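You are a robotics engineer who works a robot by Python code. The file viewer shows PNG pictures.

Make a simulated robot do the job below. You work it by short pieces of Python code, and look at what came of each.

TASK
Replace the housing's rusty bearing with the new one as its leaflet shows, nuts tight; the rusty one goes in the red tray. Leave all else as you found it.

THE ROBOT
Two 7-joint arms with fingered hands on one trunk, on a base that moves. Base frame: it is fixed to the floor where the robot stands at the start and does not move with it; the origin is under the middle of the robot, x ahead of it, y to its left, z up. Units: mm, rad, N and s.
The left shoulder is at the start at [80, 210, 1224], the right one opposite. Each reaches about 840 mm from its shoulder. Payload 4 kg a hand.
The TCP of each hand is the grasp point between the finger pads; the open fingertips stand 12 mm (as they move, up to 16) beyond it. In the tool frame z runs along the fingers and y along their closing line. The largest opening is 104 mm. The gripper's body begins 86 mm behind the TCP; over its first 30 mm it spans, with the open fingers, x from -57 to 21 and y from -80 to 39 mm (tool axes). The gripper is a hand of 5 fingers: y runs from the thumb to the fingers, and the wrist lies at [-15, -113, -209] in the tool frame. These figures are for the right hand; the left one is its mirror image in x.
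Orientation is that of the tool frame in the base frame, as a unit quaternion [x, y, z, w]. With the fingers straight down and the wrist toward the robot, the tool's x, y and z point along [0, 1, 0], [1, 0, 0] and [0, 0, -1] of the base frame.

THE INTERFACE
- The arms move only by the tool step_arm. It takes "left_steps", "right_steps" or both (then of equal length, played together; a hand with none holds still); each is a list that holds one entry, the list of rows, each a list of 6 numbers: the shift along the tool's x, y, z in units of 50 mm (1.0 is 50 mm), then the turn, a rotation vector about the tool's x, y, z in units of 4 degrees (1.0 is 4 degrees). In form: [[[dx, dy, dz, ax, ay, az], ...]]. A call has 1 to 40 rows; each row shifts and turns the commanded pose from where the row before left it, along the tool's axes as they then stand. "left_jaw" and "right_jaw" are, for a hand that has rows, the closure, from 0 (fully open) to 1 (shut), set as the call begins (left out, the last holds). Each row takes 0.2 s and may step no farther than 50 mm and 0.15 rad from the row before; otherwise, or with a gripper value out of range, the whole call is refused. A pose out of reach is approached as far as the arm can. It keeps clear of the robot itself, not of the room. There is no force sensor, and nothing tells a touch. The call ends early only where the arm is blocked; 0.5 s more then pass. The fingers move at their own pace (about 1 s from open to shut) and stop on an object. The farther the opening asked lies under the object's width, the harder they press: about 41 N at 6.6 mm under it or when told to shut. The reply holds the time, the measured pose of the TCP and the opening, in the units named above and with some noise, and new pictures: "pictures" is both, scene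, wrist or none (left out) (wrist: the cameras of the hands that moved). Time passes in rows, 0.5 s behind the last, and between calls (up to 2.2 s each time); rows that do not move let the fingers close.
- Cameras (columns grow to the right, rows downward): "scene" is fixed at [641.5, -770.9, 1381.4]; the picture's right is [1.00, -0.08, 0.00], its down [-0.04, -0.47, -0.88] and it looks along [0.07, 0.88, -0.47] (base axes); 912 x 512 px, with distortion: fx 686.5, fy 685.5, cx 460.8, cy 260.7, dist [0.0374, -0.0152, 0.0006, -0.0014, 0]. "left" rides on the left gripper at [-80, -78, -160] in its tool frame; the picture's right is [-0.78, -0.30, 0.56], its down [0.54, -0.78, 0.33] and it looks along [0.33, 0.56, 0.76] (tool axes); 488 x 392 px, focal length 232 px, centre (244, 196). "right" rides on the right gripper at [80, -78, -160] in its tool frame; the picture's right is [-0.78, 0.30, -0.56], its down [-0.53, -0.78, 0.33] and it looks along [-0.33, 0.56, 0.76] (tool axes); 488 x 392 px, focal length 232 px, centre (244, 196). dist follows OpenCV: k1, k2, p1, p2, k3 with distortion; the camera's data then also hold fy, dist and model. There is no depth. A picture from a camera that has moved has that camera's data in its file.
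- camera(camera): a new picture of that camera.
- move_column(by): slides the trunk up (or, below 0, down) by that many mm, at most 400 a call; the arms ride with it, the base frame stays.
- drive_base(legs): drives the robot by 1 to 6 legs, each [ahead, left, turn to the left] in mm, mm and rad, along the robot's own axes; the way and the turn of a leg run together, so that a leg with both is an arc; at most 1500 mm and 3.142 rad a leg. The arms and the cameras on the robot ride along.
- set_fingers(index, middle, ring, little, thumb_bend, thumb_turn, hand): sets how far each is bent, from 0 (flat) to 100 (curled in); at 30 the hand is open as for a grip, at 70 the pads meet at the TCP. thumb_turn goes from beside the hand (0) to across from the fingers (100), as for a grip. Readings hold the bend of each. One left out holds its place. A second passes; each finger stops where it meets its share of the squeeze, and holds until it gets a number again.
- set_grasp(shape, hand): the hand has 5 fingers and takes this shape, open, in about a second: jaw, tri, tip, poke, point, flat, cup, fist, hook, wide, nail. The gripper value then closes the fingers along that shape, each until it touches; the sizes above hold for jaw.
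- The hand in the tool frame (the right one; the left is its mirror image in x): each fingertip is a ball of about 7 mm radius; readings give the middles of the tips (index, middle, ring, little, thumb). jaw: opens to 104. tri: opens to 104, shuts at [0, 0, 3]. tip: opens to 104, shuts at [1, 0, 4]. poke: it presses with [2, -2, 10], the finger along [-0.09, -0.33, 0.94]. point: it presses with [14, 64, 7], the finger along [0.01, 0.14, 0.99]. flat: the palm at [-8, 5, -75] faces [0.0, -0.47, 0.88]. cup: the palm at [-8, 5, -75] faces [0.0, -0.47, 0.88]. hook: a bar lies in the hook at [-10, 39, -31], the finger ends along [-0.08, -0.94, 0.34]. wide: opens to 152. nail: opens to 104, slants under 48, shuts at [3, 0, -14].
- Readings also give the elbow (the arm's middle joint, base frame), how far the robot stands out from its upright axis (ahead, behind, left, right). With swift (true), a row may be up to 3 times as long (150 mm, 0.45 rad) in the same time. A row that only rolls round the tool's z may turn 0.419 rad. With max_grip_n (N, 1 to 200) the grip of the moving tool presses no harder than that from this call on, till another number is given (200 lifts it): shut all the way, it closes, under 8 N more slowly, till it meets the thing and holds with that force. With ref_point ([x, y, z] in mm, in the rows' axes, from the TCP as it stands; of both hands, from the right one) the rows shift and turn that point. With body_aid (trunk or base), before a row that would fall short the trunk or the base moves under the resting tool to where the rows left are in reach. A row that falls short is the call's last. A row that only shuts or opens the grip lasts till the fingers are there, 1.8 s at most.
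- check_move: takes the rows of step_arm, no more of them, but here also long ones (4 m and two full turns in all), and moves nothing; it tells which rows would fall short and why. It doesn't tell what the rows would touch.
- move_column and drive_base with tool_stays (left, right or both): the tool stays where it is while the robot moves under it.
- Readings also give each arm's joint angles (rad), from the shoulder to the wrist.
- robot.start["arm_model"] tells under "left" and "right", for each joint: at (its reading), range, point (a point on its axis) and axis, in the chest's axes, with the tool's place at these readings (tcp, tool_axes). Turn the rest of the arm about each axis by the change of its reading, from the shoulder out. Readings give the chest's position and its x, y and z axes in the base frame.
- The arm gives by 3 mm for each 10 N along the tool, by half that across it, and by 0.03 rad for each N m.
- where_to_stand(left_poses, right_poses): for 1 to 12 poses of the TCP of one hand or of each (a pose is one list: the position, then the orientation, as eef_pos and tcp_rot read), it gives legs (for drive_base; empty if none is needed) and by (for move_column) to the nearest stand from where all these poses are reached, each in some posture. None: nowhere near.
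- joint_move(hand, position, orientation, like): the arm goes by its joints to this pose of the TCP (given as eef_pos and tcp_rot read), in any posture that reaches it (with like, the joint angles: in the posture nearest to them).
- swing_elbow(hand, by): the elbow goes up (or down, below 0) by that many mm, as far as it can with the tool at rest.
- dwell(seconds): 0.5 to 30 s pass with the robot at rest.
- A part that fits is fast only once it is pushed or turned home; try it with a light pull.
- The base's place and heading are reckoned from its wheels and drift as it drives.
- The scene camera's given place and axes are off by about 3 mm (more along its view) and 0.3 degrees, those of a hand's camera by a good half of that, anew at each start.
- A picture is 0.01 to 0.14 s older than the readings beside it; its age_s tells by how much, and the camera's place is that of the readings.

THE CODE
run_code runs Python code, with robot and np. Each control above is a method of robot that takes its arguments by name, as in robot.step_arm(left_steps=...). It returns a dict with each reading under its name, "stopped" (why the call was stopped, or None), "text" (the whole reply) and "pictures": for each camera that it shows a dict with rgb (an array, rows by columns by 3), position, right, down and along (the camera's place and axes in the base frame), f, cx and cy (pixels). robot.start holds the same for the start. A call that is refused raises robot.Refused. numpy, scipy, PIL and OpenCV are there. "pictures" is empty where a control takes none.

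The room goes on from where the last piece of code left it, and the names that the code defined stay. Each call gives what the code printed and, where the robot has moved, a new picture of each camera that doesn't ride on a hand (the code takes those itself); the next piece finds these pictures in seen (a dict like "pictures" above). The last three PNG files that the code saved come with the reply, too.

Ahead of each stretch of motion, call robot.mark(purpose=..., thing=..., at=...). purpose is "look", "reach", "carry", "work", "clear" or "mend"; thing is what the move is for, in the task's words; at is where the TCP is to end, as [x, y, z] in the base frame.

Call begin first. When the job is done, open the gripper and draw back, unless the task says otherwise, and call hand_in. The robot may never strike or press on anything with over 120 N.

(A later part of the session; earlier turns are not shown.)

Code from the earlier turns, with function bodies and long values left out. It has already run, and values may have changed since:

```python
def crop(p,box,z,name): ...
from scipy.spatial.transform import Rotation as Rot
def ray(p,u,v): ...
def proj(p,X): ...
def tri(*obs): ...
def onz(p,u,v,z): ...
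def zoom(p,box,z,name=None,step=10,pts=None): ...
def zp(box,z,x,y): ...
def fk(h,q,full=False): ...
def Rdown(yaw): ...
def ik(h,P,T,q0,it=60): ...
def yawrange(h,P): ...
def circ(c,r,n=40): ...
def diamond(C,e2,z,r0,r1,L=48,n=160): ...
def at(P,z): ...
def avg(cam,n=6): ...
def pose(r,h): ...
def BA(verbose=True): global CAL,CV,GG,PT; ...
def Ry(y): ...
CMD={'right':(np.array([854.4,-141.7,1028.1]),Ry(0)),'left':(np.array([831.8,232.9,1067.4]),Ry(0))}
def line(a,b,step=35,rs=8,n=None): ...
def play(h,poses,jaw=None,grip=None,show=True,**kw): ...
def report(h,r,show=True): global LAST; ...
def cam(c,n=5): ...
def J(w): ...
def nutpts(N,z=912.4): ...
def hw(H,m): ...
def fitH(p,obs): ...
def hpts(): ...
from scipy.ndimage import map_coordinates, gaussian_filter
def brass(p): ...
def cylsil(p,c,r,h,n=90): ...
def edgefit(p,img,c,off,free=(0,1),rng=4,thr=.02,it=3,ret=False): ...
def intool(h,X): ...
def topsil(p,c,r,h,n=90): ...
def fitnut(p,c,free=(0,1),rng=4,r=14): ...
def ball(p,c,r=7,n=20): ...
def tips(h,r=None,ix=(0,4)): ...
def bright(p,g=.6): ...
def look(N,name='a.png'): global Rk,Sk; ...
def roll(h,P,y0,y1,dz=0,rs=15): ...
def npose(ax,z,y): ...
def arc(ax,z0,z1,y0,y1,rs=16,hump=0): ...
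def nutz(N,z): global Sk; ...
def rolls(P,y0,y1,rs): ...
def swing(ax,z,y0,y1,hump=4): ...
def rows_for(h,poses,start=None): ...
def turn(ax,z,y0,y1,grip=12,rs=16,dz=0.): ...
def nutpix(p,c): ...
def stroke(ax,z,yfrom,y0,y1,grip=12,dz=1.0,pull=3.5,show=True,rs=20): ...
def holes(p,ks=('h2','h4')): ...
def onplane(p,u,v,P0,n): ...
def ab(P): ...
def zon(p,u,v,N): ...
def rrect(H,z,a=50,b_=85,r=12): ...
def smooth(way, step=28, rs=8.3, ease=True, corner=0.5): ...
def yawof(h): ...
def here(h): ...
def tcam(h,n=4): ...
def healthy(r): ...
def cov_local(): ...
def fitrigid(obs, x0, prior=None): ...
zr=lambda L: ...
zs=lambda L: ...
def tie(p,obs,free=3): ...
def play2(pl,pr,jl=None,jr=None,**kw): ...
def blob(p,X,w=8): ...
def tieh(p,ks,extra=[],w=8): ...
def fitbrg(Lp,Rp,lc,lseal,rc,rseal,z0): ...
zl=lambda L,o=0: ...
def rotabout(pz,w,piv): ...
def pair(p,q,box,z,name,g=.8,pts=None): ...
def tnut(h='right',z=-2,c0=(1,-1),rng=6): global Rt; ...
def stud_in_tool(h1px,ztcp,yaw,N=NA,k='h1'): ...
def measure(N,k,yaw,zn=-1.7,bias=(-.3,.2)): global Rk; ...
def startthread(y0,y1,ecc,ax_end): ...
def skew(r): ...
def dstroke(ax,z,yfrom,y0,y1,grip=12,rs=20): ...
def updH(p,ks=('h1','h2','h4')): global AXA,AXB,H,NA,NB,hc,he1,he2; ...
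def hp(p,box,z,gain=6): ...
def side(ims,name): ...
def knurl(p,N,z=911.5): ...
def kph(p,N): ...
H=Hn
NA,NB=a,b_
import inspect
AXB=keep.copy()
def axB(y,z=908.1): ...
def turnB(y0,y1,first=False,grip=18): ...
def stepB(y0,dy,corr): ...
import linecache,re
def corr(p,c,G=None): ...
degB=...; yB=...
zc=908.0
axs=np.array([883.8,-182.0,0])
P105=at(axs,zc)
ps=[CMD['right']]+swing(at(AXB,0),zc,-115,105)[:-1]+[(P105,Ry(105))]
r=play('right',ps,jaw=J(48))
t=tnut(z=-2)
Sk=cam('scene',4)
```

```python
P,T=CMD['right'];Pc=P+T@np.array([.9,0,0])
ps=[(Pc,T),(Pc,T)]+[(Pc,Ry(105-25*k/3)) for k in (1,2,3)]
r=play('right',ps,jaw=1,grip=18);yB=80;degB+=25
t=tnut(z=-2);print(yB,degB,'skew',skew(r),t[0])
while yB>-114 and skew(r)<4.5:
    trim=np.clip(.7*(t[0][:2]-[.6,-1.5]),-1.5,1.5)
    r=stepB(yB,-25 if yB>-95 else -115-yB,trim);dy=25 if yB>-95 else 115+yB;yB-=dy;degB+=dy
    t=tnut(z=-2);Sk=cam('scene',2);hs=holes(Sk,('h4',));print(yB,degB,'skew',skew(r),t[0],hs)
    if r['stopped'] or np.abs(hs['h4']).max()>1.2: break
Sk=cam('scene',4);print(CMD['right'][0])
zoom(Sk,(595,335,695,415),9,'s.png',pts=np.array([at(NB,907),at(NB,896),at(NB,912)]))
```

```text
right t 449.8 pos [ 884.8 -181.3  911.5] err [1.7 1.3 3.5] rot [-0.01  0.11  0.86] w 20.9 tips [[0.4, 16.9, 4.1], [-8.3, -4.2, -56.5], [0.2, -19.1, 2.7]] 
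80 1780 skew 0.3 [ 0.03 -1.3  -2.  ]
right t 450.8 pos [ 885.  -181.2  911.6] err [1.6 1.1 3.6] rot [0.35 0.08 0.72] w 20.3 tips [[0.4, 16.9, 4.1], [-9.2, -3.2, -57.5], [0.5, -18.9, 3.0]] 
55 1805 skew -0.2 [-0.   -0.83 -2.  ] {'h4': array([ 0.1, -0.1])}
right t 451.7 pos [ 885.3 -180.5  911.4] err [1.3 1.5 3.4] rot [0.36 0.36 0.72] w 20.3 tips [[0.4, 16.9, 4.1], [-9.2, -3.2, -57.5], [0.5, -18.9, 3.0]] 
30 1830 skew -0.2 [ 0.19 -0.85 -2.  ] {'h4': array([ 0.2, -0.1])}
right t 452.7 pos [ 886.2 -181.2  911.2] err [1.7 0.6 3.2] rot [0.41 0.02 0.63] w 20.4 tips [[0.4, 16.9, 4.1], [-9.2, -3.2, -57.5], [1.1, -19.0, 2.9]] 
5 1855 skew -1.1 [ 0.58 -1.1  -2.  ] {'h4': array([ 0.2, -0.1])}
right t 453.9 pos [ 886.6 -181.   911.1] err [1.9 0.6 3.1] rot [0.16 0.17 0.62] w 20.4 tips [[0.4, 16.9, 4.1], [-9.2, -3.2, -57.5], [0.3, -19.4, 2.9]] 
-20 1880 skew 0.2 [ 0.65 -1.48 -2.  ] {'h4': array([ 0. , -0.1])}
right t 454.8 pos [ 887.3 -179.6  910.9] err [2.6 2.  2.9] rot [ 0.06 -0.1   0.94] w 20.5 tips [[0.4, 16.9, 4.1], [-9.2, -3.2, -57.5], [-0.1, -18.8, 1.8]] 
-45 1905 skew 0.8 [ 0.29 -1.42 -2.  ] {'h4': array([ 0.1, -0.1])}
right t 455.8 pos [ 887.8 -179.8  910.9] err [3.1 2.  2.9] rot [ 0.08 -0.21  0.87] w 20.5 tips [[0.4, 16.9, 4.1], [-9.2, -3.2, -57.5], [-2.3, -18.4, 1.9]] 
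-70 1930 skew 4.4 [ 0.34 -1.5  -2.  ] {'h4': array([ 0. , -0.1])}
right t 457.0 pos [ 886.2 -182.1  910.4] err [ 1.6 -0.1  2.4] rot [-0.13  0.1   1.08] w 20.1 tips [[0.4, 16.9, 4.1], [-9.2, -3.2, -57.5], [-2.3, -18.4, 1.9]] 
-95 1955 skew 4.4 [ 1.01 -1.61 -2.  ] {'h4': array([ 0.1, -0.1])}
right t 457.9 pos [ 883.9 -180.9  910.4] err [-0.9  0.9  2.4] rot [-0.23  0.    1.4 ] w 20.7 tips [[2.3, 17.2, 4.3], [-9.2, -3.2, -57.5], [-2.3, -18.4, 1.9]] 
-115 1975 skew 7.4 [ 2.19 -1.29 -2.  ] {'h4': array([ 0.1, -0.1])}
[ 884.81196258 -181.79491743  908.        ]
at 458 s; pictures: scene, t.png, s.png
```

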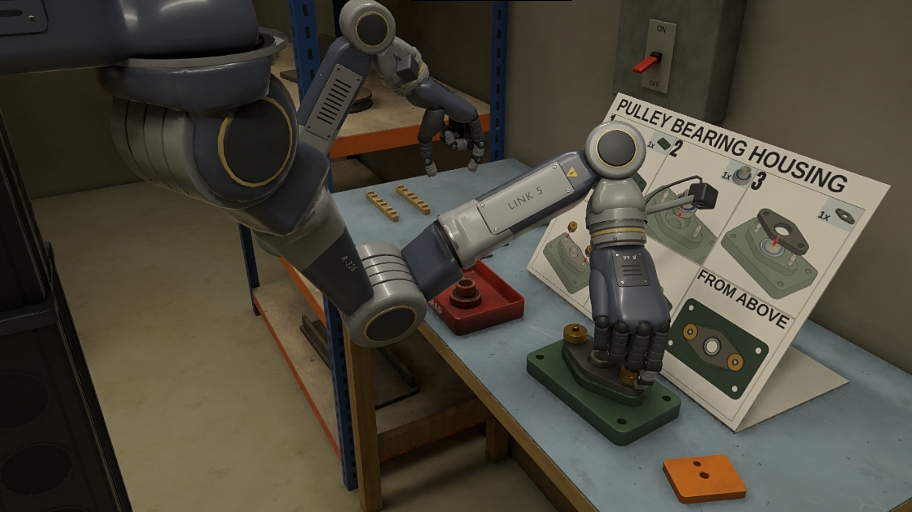

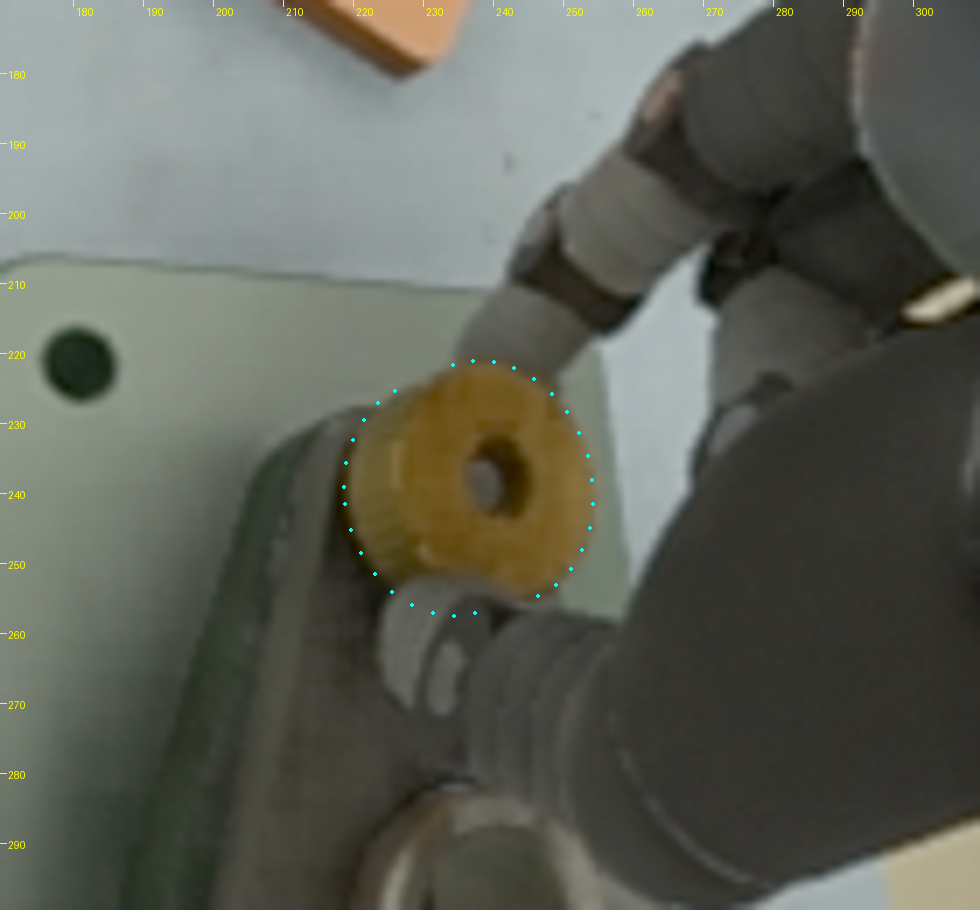

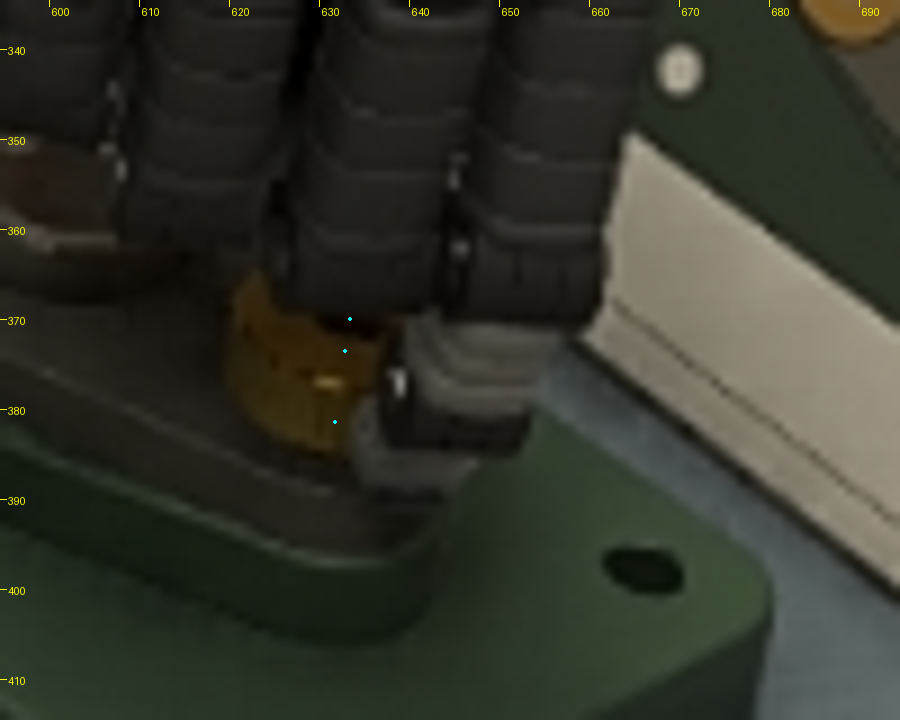

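```python
Pn=np.array([884.7,-181.6,908.0])
ps=[CMD['right']]+swing(Pn,908,-115,0,hump=3)[:-1]+[(Pn,Ry(0))]
r=play('right',ps,jaw=J(48))
t=tnut(z=-2);print('open',t)
Sk=cam('scene',4);print('z',fitnut(Sk,at(NB,912.),(2,),rng=3),'A',fitnut(Sk,at(NA,912.),(2,),rng=3),holes(Sk,('h1','h2','h4')))
zoom(Sk,(555,310,695,415),7,'s.png')
```

```text
right t 461.5 pos [ 884.  -181.   910.4] err [-0.7  0.6  2.4] rot [0.19 0.29 1.05] w 48.2 tips [[-0.4, 30.8, 3.7], [-9.4, -4.4, -47.5], [-0.1, -32.2, 2.6]] 
open (array([ 1.41, -0.18, -2.  ]), 77, 92, np.float64(-0.69))
z (array([ 885.8 , -182.45,  911.32]), 72, 92, np.float64(0.03)) A (array([841.22, -97.05, 911.41]), 81, 92, np.float64(-0.27)) {'h1': array([0.1, 0.2]), 'h2': array([0.1, 0.2]), 'h4': array([ 0.1, -0.1])}
at 461 s; pictures: scene, t.png, s.png
```

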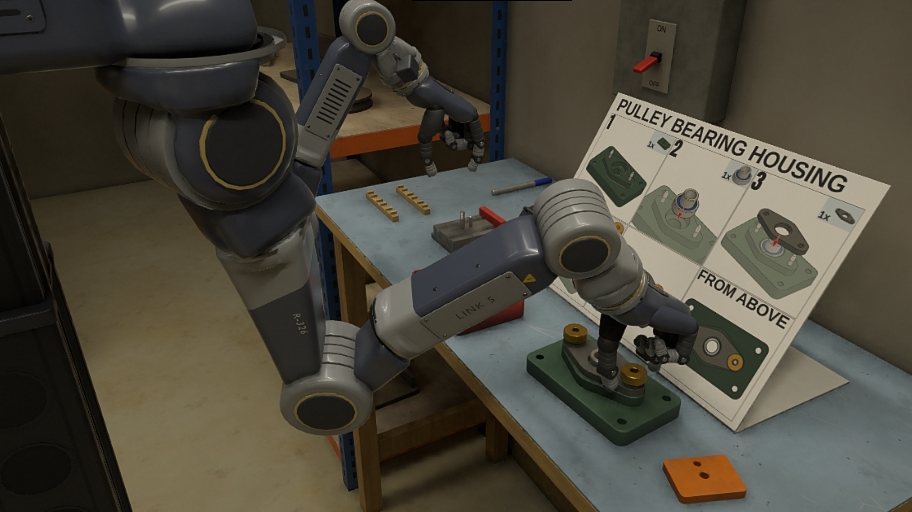

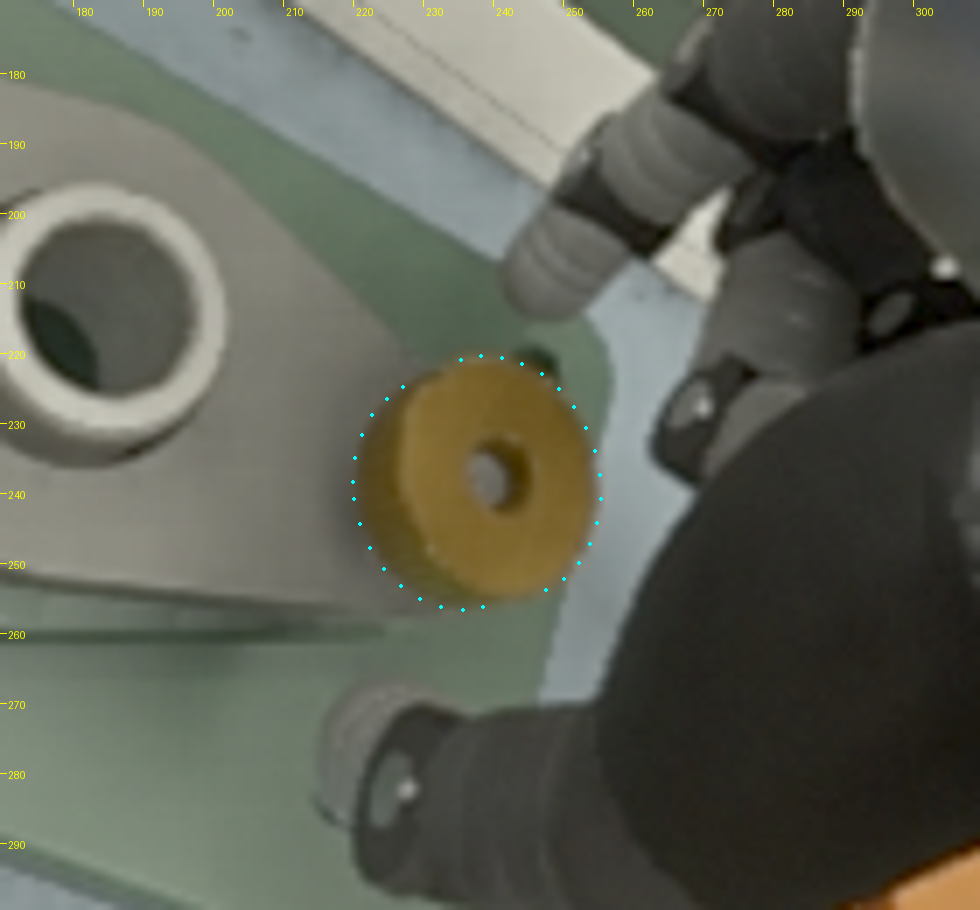

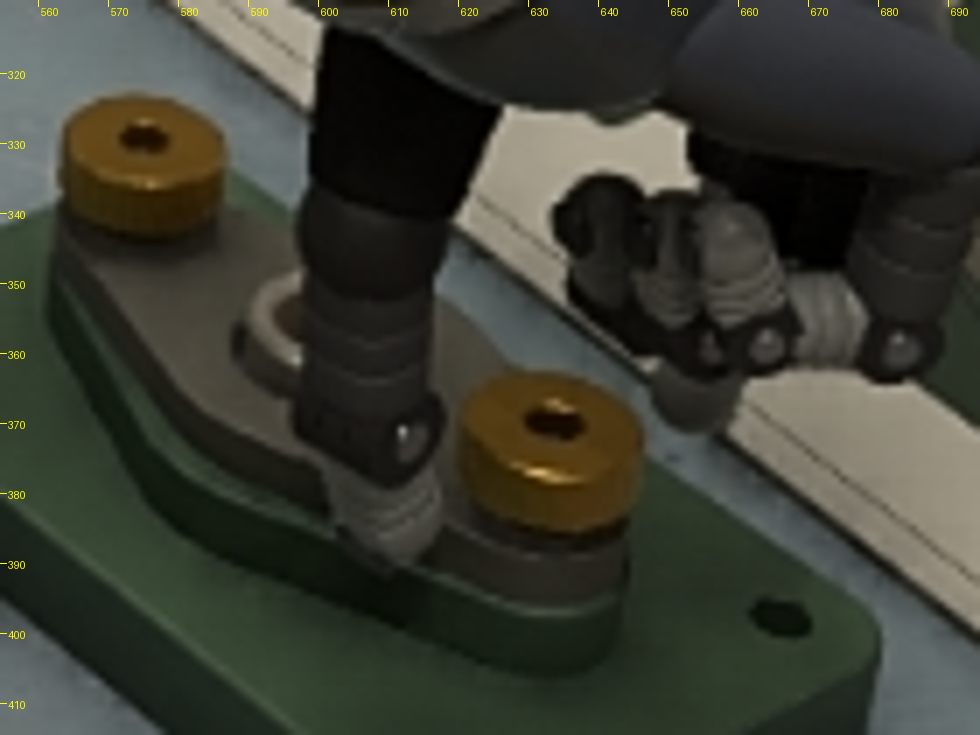

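```python
Sk=cam('scene',10);print('knurl before',kph(Sk,at(NB,911.4)),kph(Sk,NB))
P,T=CMD['right'];Pc=P+T@np.array([1.2,0,0])
r=play('right',[(Pc,T),(Pc,T),(Pc,Ry(-8)),(Pc,Ry(-16))],jaw=1,grip=28);yB=-16
t=tnut(z=-2);Sk=cam('scene',10);print(yB,'skew',skew(r),t[0],'knurl',kph(Sk,at(NB,911.4)),kph(Sk,NB),holes(Sk))
zoom(Sk,(595,335,695,415),9,'s.png')
```

```text
knurl before (0.0026, 5.4) (0.0026, 5.4)
right t 462.7 pos [ 885.7 -179.9  911.3] err [1.5 0.6 3.3] rot [ 0.17 -0.15  1.  ] w 20.1 tips [[0.3, 19.1, 5.4], [-9.4, -4.4, -47.5], [0.0, -19.9, 3.9]] 
-16 skew 0.4 [ 0.37 -0.49 -2.  ] knurl (0.0031, 5.7) (0.0031, 5.7) {'h2': array([0.1, 0.2]), 'h4': array([ 0.1, -0.1])}
at 463 s; pictures: scene, t.png, s.png
```

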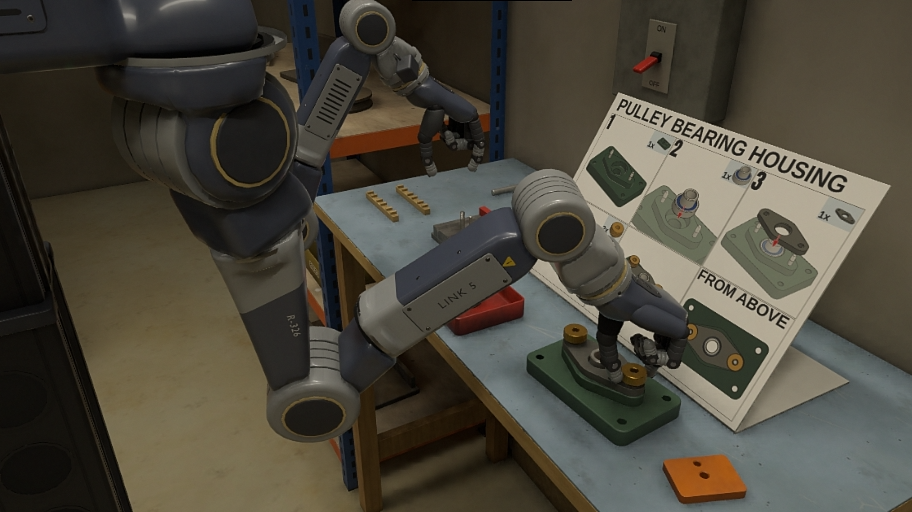

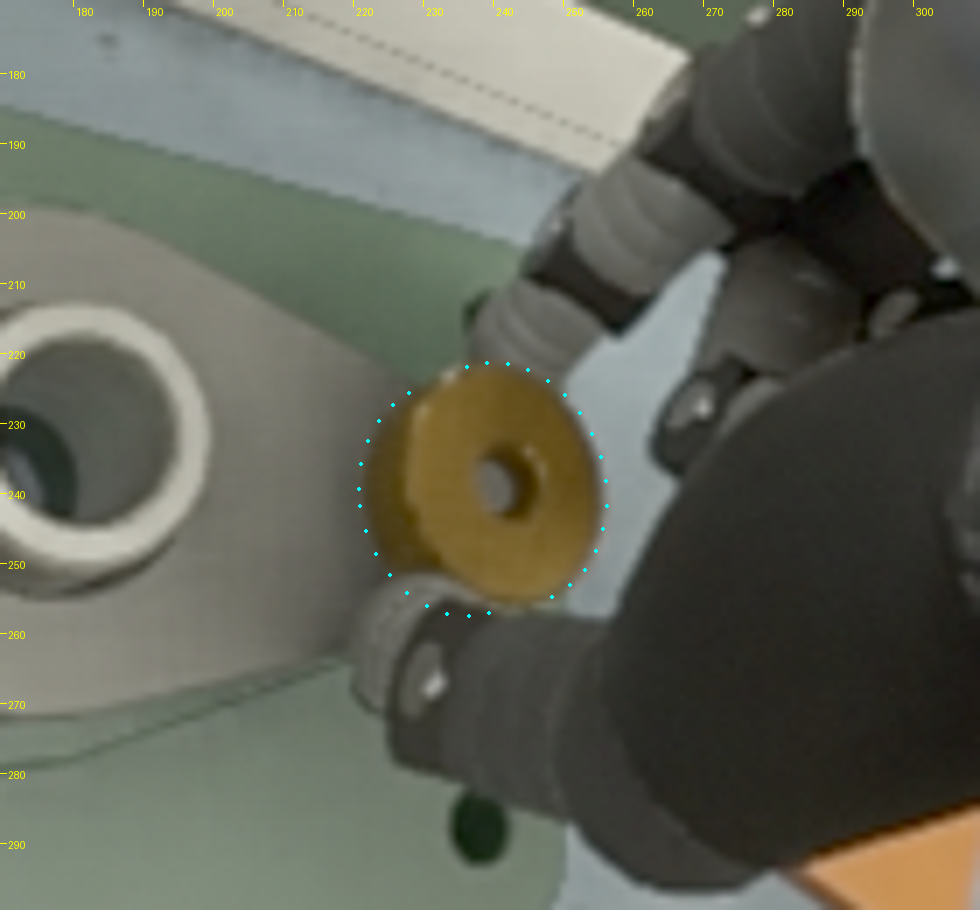

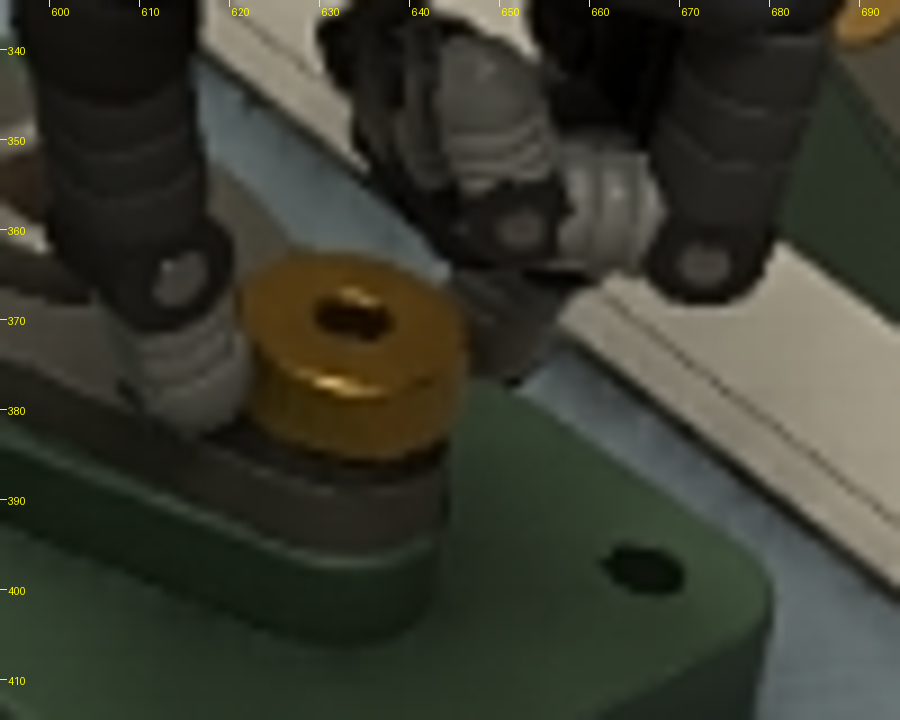

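```python
for i in range(4):
    trim=np.clip(.6*(t[0][:2]-[.3,-1.0]),-1,1) if i else np.zeros(2)
    r=stepB(yB,-8,trim);yB-=8
    t=tnut(z=-2);Sk=cam('scene',10);hs=holes(Sk);print(yB,'skew',skew(r),t[0],'knurl',kph(Sk,NB),hs)
    if skew(r)>=10.5 or abs(t[0][0])>3 or max(np.abs(v).max() for v in hs.values())>1.0: break
zoom(Sk,(595,335,695,415),9,'s.png')
```

```text
right t 463.4 pos [ 886.3 -177.8  910.4] err [2.1 2.7 2.4] rot [ 0.16 -0.16  0.97] w 16.6 tips [[0.6, 17.3, 3.9], [-7.8, -4.0, -53.4], [-0.3, -18.5, 3.6]] 
-24 skew 1.4 [-1.75 -0.83 -2.  ] knurl (0.0017, 4.0) {'h2': array([0.1, 0.2]), 'h4': array([ 0.1, -0.1])}
right t 464.0 pos [ 885.6 -176.8  910.7] err [1.3 4.7 2.7] rot [-0.1  -0.24  1.27] w 16.0 tips [[2.3, 16.9, 3.9], [-8.2, -2.8, -57.9], [-3.2, -18.1, 2.3]] 
-32 skew 8.9 [-2.29 -0.47 -2.  ] knurl (0.0011, 6.4) {'h2': array([0.1, 0.2]), 'h4': array([ 0.1, -0.1])}
right t 464.6 pos [ 886.3 -179.1  910.7] err [1.8 3.4 2.7] rot [ 0.39 -0.14  1.44] w 16.2 tips [[1.2, 16.5, 3.9], [-8.3, -2.5, -60.0], [-4.2, -17.7, 2.4]] 
-40 skew 9.0 [-3.03 -0.57 -2.  ] knurl (0.0052, 2.7) {'h2': array([-0.2,  1. ]), 'h4': array([-0.2,  0.8])}
at 465 s; pictures: scene, t.png, s.png
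```

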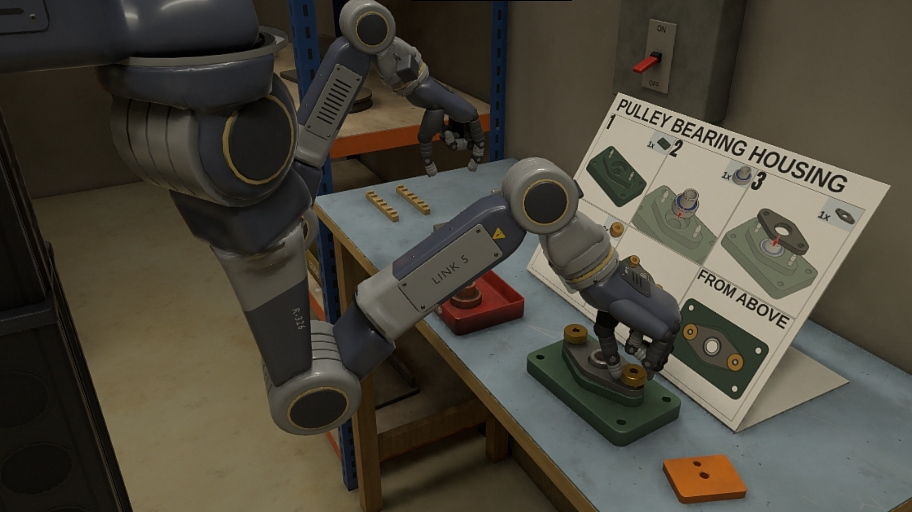

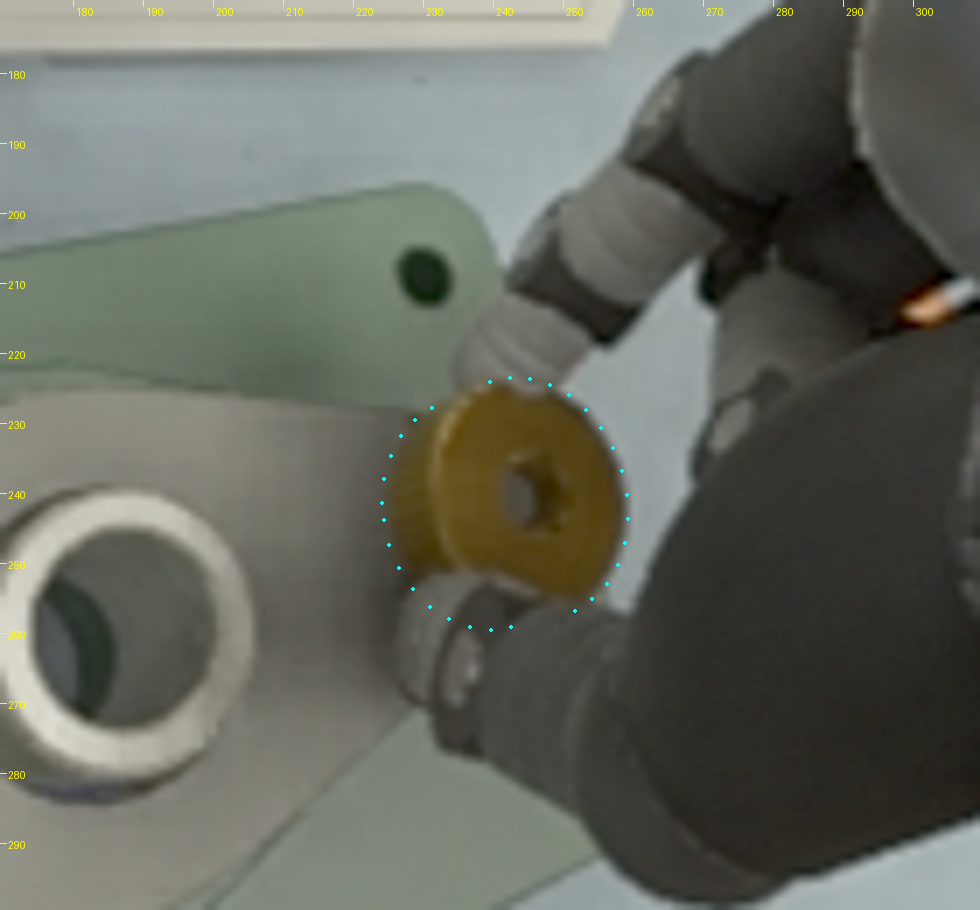

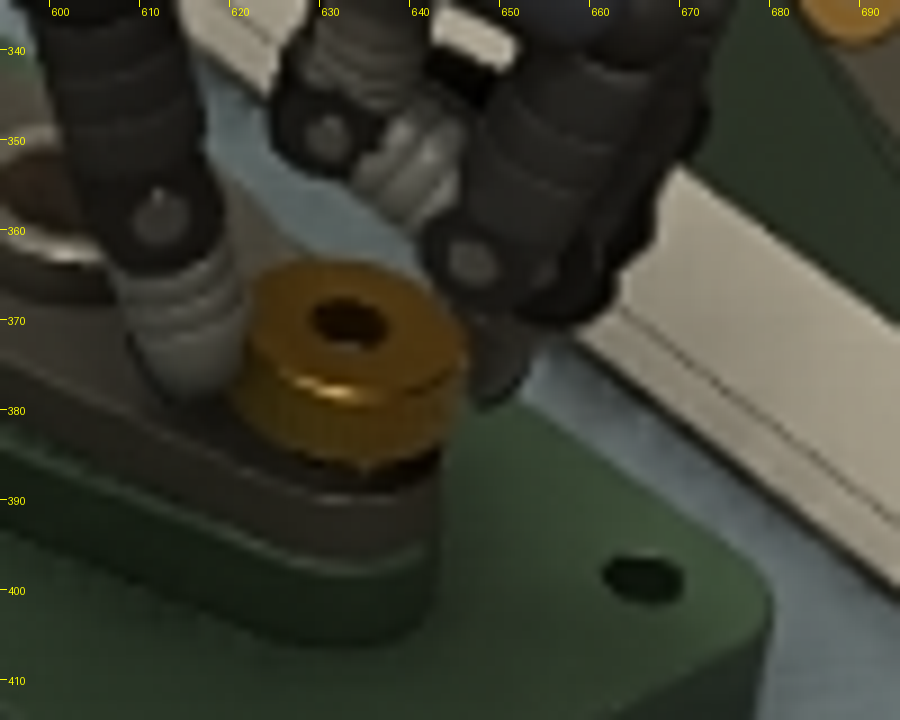

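```python
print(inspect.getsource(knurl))
Sk=cam('scene',10);keep=AXB.copy();updH(Sk);print(H,NB)
for i in range(3):
    Sk=cam('scene',12);sp=knurl(Sk,NB)
    print(kph(Sk,NB),kph(Sk,NA),np.round(np.abs(sp[34:47])*1e4).astype(int))
print(fitnut(Sk,at(NB,911.4),(0,2)),fitnut(Sk,at(NA,911.4),(0,2)))
zoom(bright(Sk),(610,355,660,395),18,'s.png')
```

```text
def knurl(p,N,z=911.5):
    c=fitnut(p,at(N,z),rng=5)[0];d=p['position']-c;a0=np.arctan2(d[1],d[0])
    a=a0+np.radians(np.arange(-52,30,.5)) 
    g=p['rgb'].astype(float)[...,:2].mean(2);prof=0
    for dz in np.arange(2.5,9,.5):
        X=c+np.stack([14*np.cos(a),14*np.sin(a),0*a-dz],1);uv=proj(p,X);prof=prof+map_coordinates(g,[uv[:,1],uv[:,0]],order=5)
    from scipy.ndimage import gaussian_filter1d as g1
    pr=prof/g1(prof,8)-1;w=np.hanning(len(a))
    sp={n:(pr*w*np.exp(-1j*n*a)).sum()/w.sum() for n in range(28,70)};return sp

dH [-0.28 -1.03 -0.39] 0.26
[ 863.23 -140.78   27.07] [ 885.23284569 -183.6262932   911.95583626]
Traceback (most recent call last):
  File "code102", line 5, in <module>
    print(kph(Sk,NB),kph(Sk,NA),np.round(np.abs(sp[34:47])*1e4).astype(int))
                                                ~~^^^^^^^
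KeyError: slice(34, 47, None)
at 465 s; pictures: none, as the robot has not moved
```

```python
for i in range(3):
    Sk=cam('scene',12);sp=knurl(Sk,NB)
    print(kph(Sk,NB),kph(Sk,NA),[int(abs(sp[n])*1e4) for n in range(30,56,2)])
print(fitnut(Sk,at(NB,911.4),(0,2)),fitnut(Sk,at(NA,911.4),(0,2)))
zoom(bright(Sk),(610,355,660,395),18,'s.png')
```

```text
(0.0055, 3.6) (0.0047, 3.0) [31, 33, 43, 55, 60, 54, 41, 26, 14, 6, 2, 1, 1]
(0.005, 3.0) (0.0049, 3.1) [21, 25, 39, 52, 55, 49, 36, 22, 10, 5, 3, 1, 1]
(0.0058, 5.2) (0.0046, 2.7) [35, 40, 50, 60, 64, 58, 44, 27, 14, 6, 3, 1, 1]
(array([ 885.52, -183.63,  911.24]), 61, 92, np.float64(-0.05)) (array([841.57, -97.93, 911.33]), 75, 92, np.float64(-0.25))
at 465 s; pictures: s.png
```

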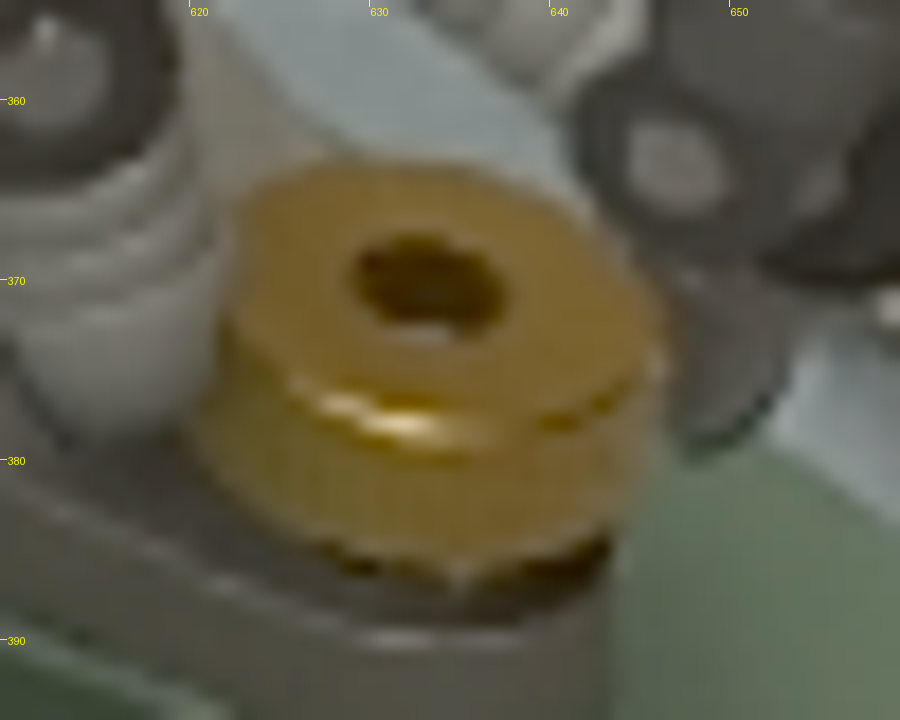

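```python
def hknurl(n=12,c=None,lo=-35,hi=50):
    p=tcam('right',n)
    if c is None:
        f=gaussian_filter(p['rgb'].astype(float),(.4,.4,0));img=(f[...,0]-f[...,2])/(f.sum(2)+250)*2
        c0=np.array([0,-1,-2.]);c=edgefit(p,img,c0,cylsil(p,c0,14,-10.5),(0,1),6,it=4)[0]
    d=p['position']-c;a0=np.arctan2(d[1],d[0]);a=a0+np.radians(np.arange(lo,hi,.5))
    g=p['rgb'].astype(float)[...,:2].mean(2);prof=0
    for dz in np.arange(2.5,8.6,.5):
        X=c+np.stack([14*np.cos(a),14*np.sin(a),0*a+dz],1);uv=proj(p,X);prof=prof+map_coordinates(g,[uv[:,1],uv[:,0]],order=5)
    from scipy.ndimage import gaussian_filter1d as g1
    pr=prof/g1(prof,8)-1;w=np.hanning(len(a))
    sp={n:(pr*w*np.exp(-1j*n*a)).sum()/w.sum() for n in range(28,70)}
    return c.round(2),round(float(abs(sp[40])),4),round(float(np.degrees(-np.angle(sp[40]))/40%9),1),[int(abs(sp[n])*1e4) for n in range(30,56,2)],p
for i in range(3):
    o=hknurl(lo=-20,hi=55);print(o[:4])
def sknurl(p,c):
    d=p['position']-c;a0=np.arctan2(d[1],d[0]);a=a0+np.radians(np.arange(-35,45,.5))
    g=p['rgb'].astype(float)[...,:2].mean(2);prof=0
    for dz in np.arange(3,9,.5):
        X=c+np.stack([14*np.cos(a),14*np.sin(a),0*a-dz],1);uv=proj(p,X);prof=prof+map_coordinates(g,[uv[:,1],uv[:,0]],order=5)
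    from scipy.ndimage import gaussian_filter1d as g1
    pr=prof/g1(prof,8)-1;w=np.hanning(len(a));s=(pr*w*np.exp(-40j*a)).sum()/w.sum()
    return round(float(abs(s)),4),round(float(np.degrees(-np.angle(s))/40%9),1)
cB=np.array([885.5,-183.6,911.3])
for i in range(3): print(sknurl(cam('scene',12),cB))
zoom(bright(o[4]),(215,215,270,265),16,'t.png')
```

```text
(array([-3.02, -0.54, -2.  ]), 0.0122, 5.0, [50, 54, 70, 94, 114, 121, 111, 86, 56, 31, 15, 7, 3])
(array([-3.03, -0.61, -2.  ]), 0.0118, 5.1, [49, 57, 74, 95, 112, 118, 107, 86, 61, 40, 24, 14, 8])
(array([-3.02, -0.6 , -2.  ]), 0.0131, 5.4, [36, 48, 69, 96, 121, 131, 123, 100, 71, 44, 26, 15, 9])
(0.0056, 5.6)
(0.0061, 5.6)
(0.0055, 5.6)
at 465 s; pictures: t.png
```

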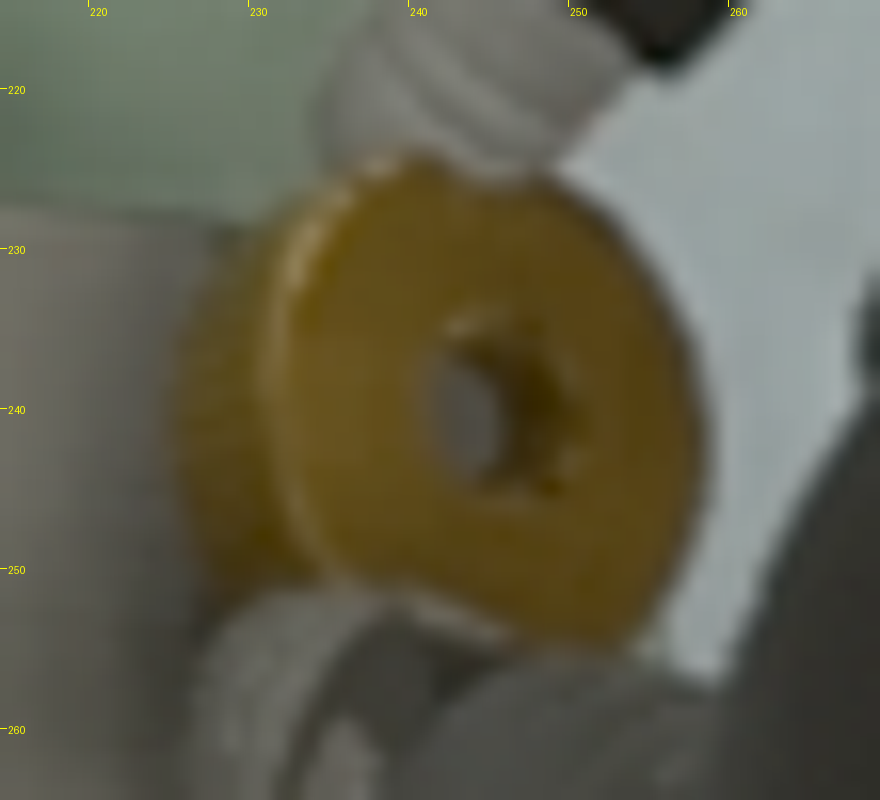

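```python
Pc=np.array([883.9,-182.3,908.0]);P,T=CMD['right']
r=play('right',[(P,T),(P,Ry(-16)),(P,Ry(0)),(Pc,Ry(8))],jaw=J(48))
print('open',tnut(z=-2)[0],sknurl(cam('scene',12),cB))
r=play('right',[(Pc,Ry(8)),(Pc,Ry(2)),(Pc,Ry(-3))],jaw=1,grip=28);yB=-3
o=hknurl(lo=-20,hi=55);Sk=cam('scene',12);print(yB,'skew',skew(r),o[:3],'scene',sknurl(Sk,cB),holes(Sk))
zoom(Sk,(595,335,695,415),9,'s.png')
```

```text
right t 466.7 pos [ 885.  -181.9  910.9] err [1.1 0.4 2.9] rot [-0.1   0.06  1.07] w 47.9 tips [[-0.2, 30.9, 3.2], [-9.2, -3.8, -47.0], [-0.6, -31.6, 3.1]] 
open [ 0.95 -0.7  -2.  ] (0.0017, 4.4)
right t 468.6 pos [ 885.  -182.5  912.5] err [ 1.1 -0.2  4.5] rot [0.23 0.12 1.16] w 19.8 tips [[0.1, 16.0, 4.5], [-8.4, -3.8, -52.8], [-1.1, -19.1, 2.3]] 
-3 skew 2.0 (array([ 1.07, -1.43, -2.  ]), 0.0067, 6.7) scene (0.0052, 4.0) {'h2': array([-0.1,  0.3]), 'h4': array([-0. ,  0.1])}
at 469 s; pictures: scene, t.png, s.png
```

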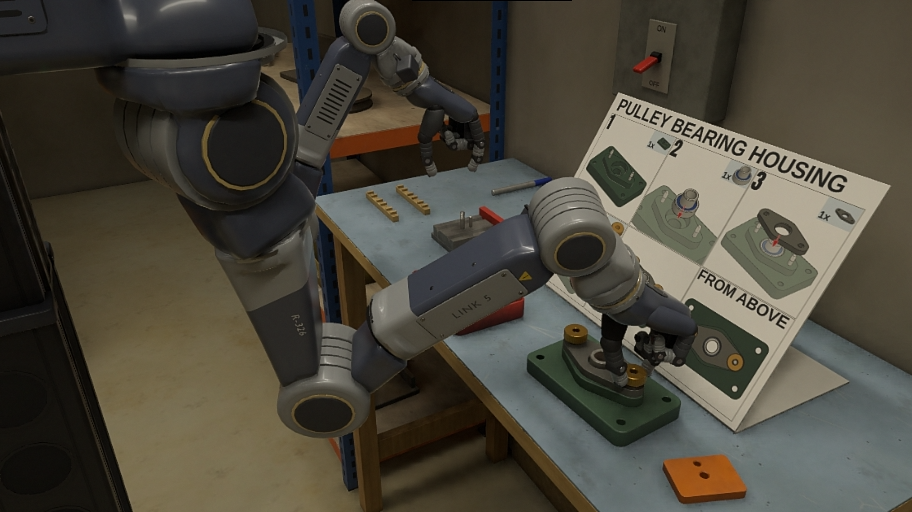

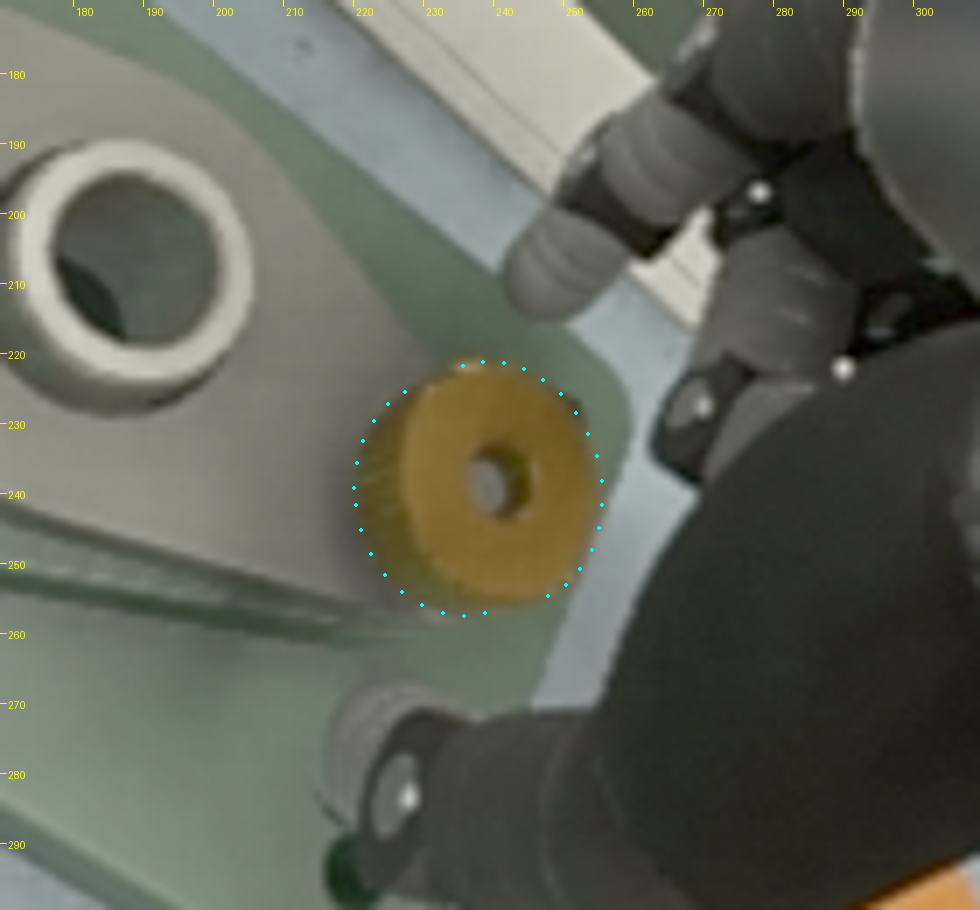

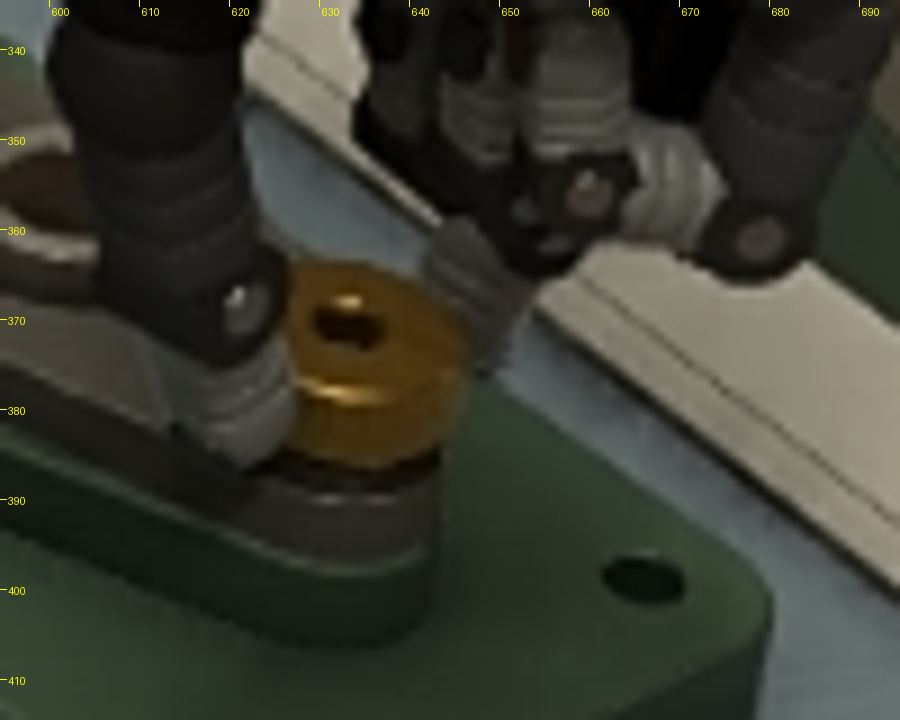

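```python
for i in range(4):
    trim=np.clip(.6*(o[0][:2]-[.5,-1.2]),-.8,.8)
    r=stepB(yB,-5,trim);yB-=5
    o=hknurl(lo=-20,hi=55);Sk=cam('scene',12);hs=holes(Sk);print(yB,'skew',skew(r),o[:3],'scene',sknurl(Sk,cB),hs)
    if skew(r)>=11 or abs(o[0][0])>2.8 or max(np.abs(v).max() for v in hs.values())>1.0: break
zoom(Sk,(595,335,695,415),9,'s.png');tnut(z=-2)
```

```text
right t 469.4 pos [ 885.  -182.2  912.6] err [ 1.3 -0.2  4.6] rot [-0.2   0.3   0.98] w 19.0 tips [[0.1, 16.0, 4.5], [-9.3, -1.6, -59.2], [-2.9, -19.0, 2.2]] 
-8 skew 4.9 (array([ 0.79, -1.56, -2.  ]), 0.0038, 0.7) scene (0.0049, 4.8) {'h2': array([-0.1,  0.3]), 'h4': array([-0.1,  0.1])}
right t 469.9 pos [ 885.8 -181.8  909.8] err [2.4 0.1 1.8] rot [-0.09  0.07  1.17] w 19.0 tips [[0.5, 15.8, 4.0], [-9.3, -1.6, -59.2], [-3.6, -18.2, 2.2]] 
-13 skew 6.9 (array([ 0.3 , -1.59, -2.  ]), 0.0047, 5.3) scene (0.0061, 4.8) {'h2': array([-0.1,  0.3]), 'h4': array([-0. ,  0.1])}
right t 470.7 pos [ 886.  -181.9  909.9] err [2.8 0.2 1.9] rot [ 0.08 -0.08  1.29] w 18.7 tips [[0.5, 15.8, 4.0], [-9.3, -1.6, -59.2], [-3.6, -18.2, 2.2]] 
-18 skew 6.9 (array([ 0.62, -1.64, -2.  ]), 0.0048, 0.0) scene (0.0048, 4.3) {'h2': array([-0.1,  0.3]), 'h4': array([-0.1,  0.1])}
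right t 471.4 pos [ 886.1 -182.5  909.9] err [ 3.2 -0.5  1.9] rot [0.24 0.08 1.27] w 18.9 tips [[3.6, 16.3, 3.7], [-9.3, -1.6, -59.2], [-1.5, -18.0, 1.6]] 
-23 skew 8.5 (array([ 1.44, -1.61, -2.  ]), 0.0054, 2.0) scene (0.0025, 6.4) {'h2': array([-0.1,  0.3]), 'h4': array([-0.1,  0.1])}
at 471 s; pictures: scene, s.png, t.png
```

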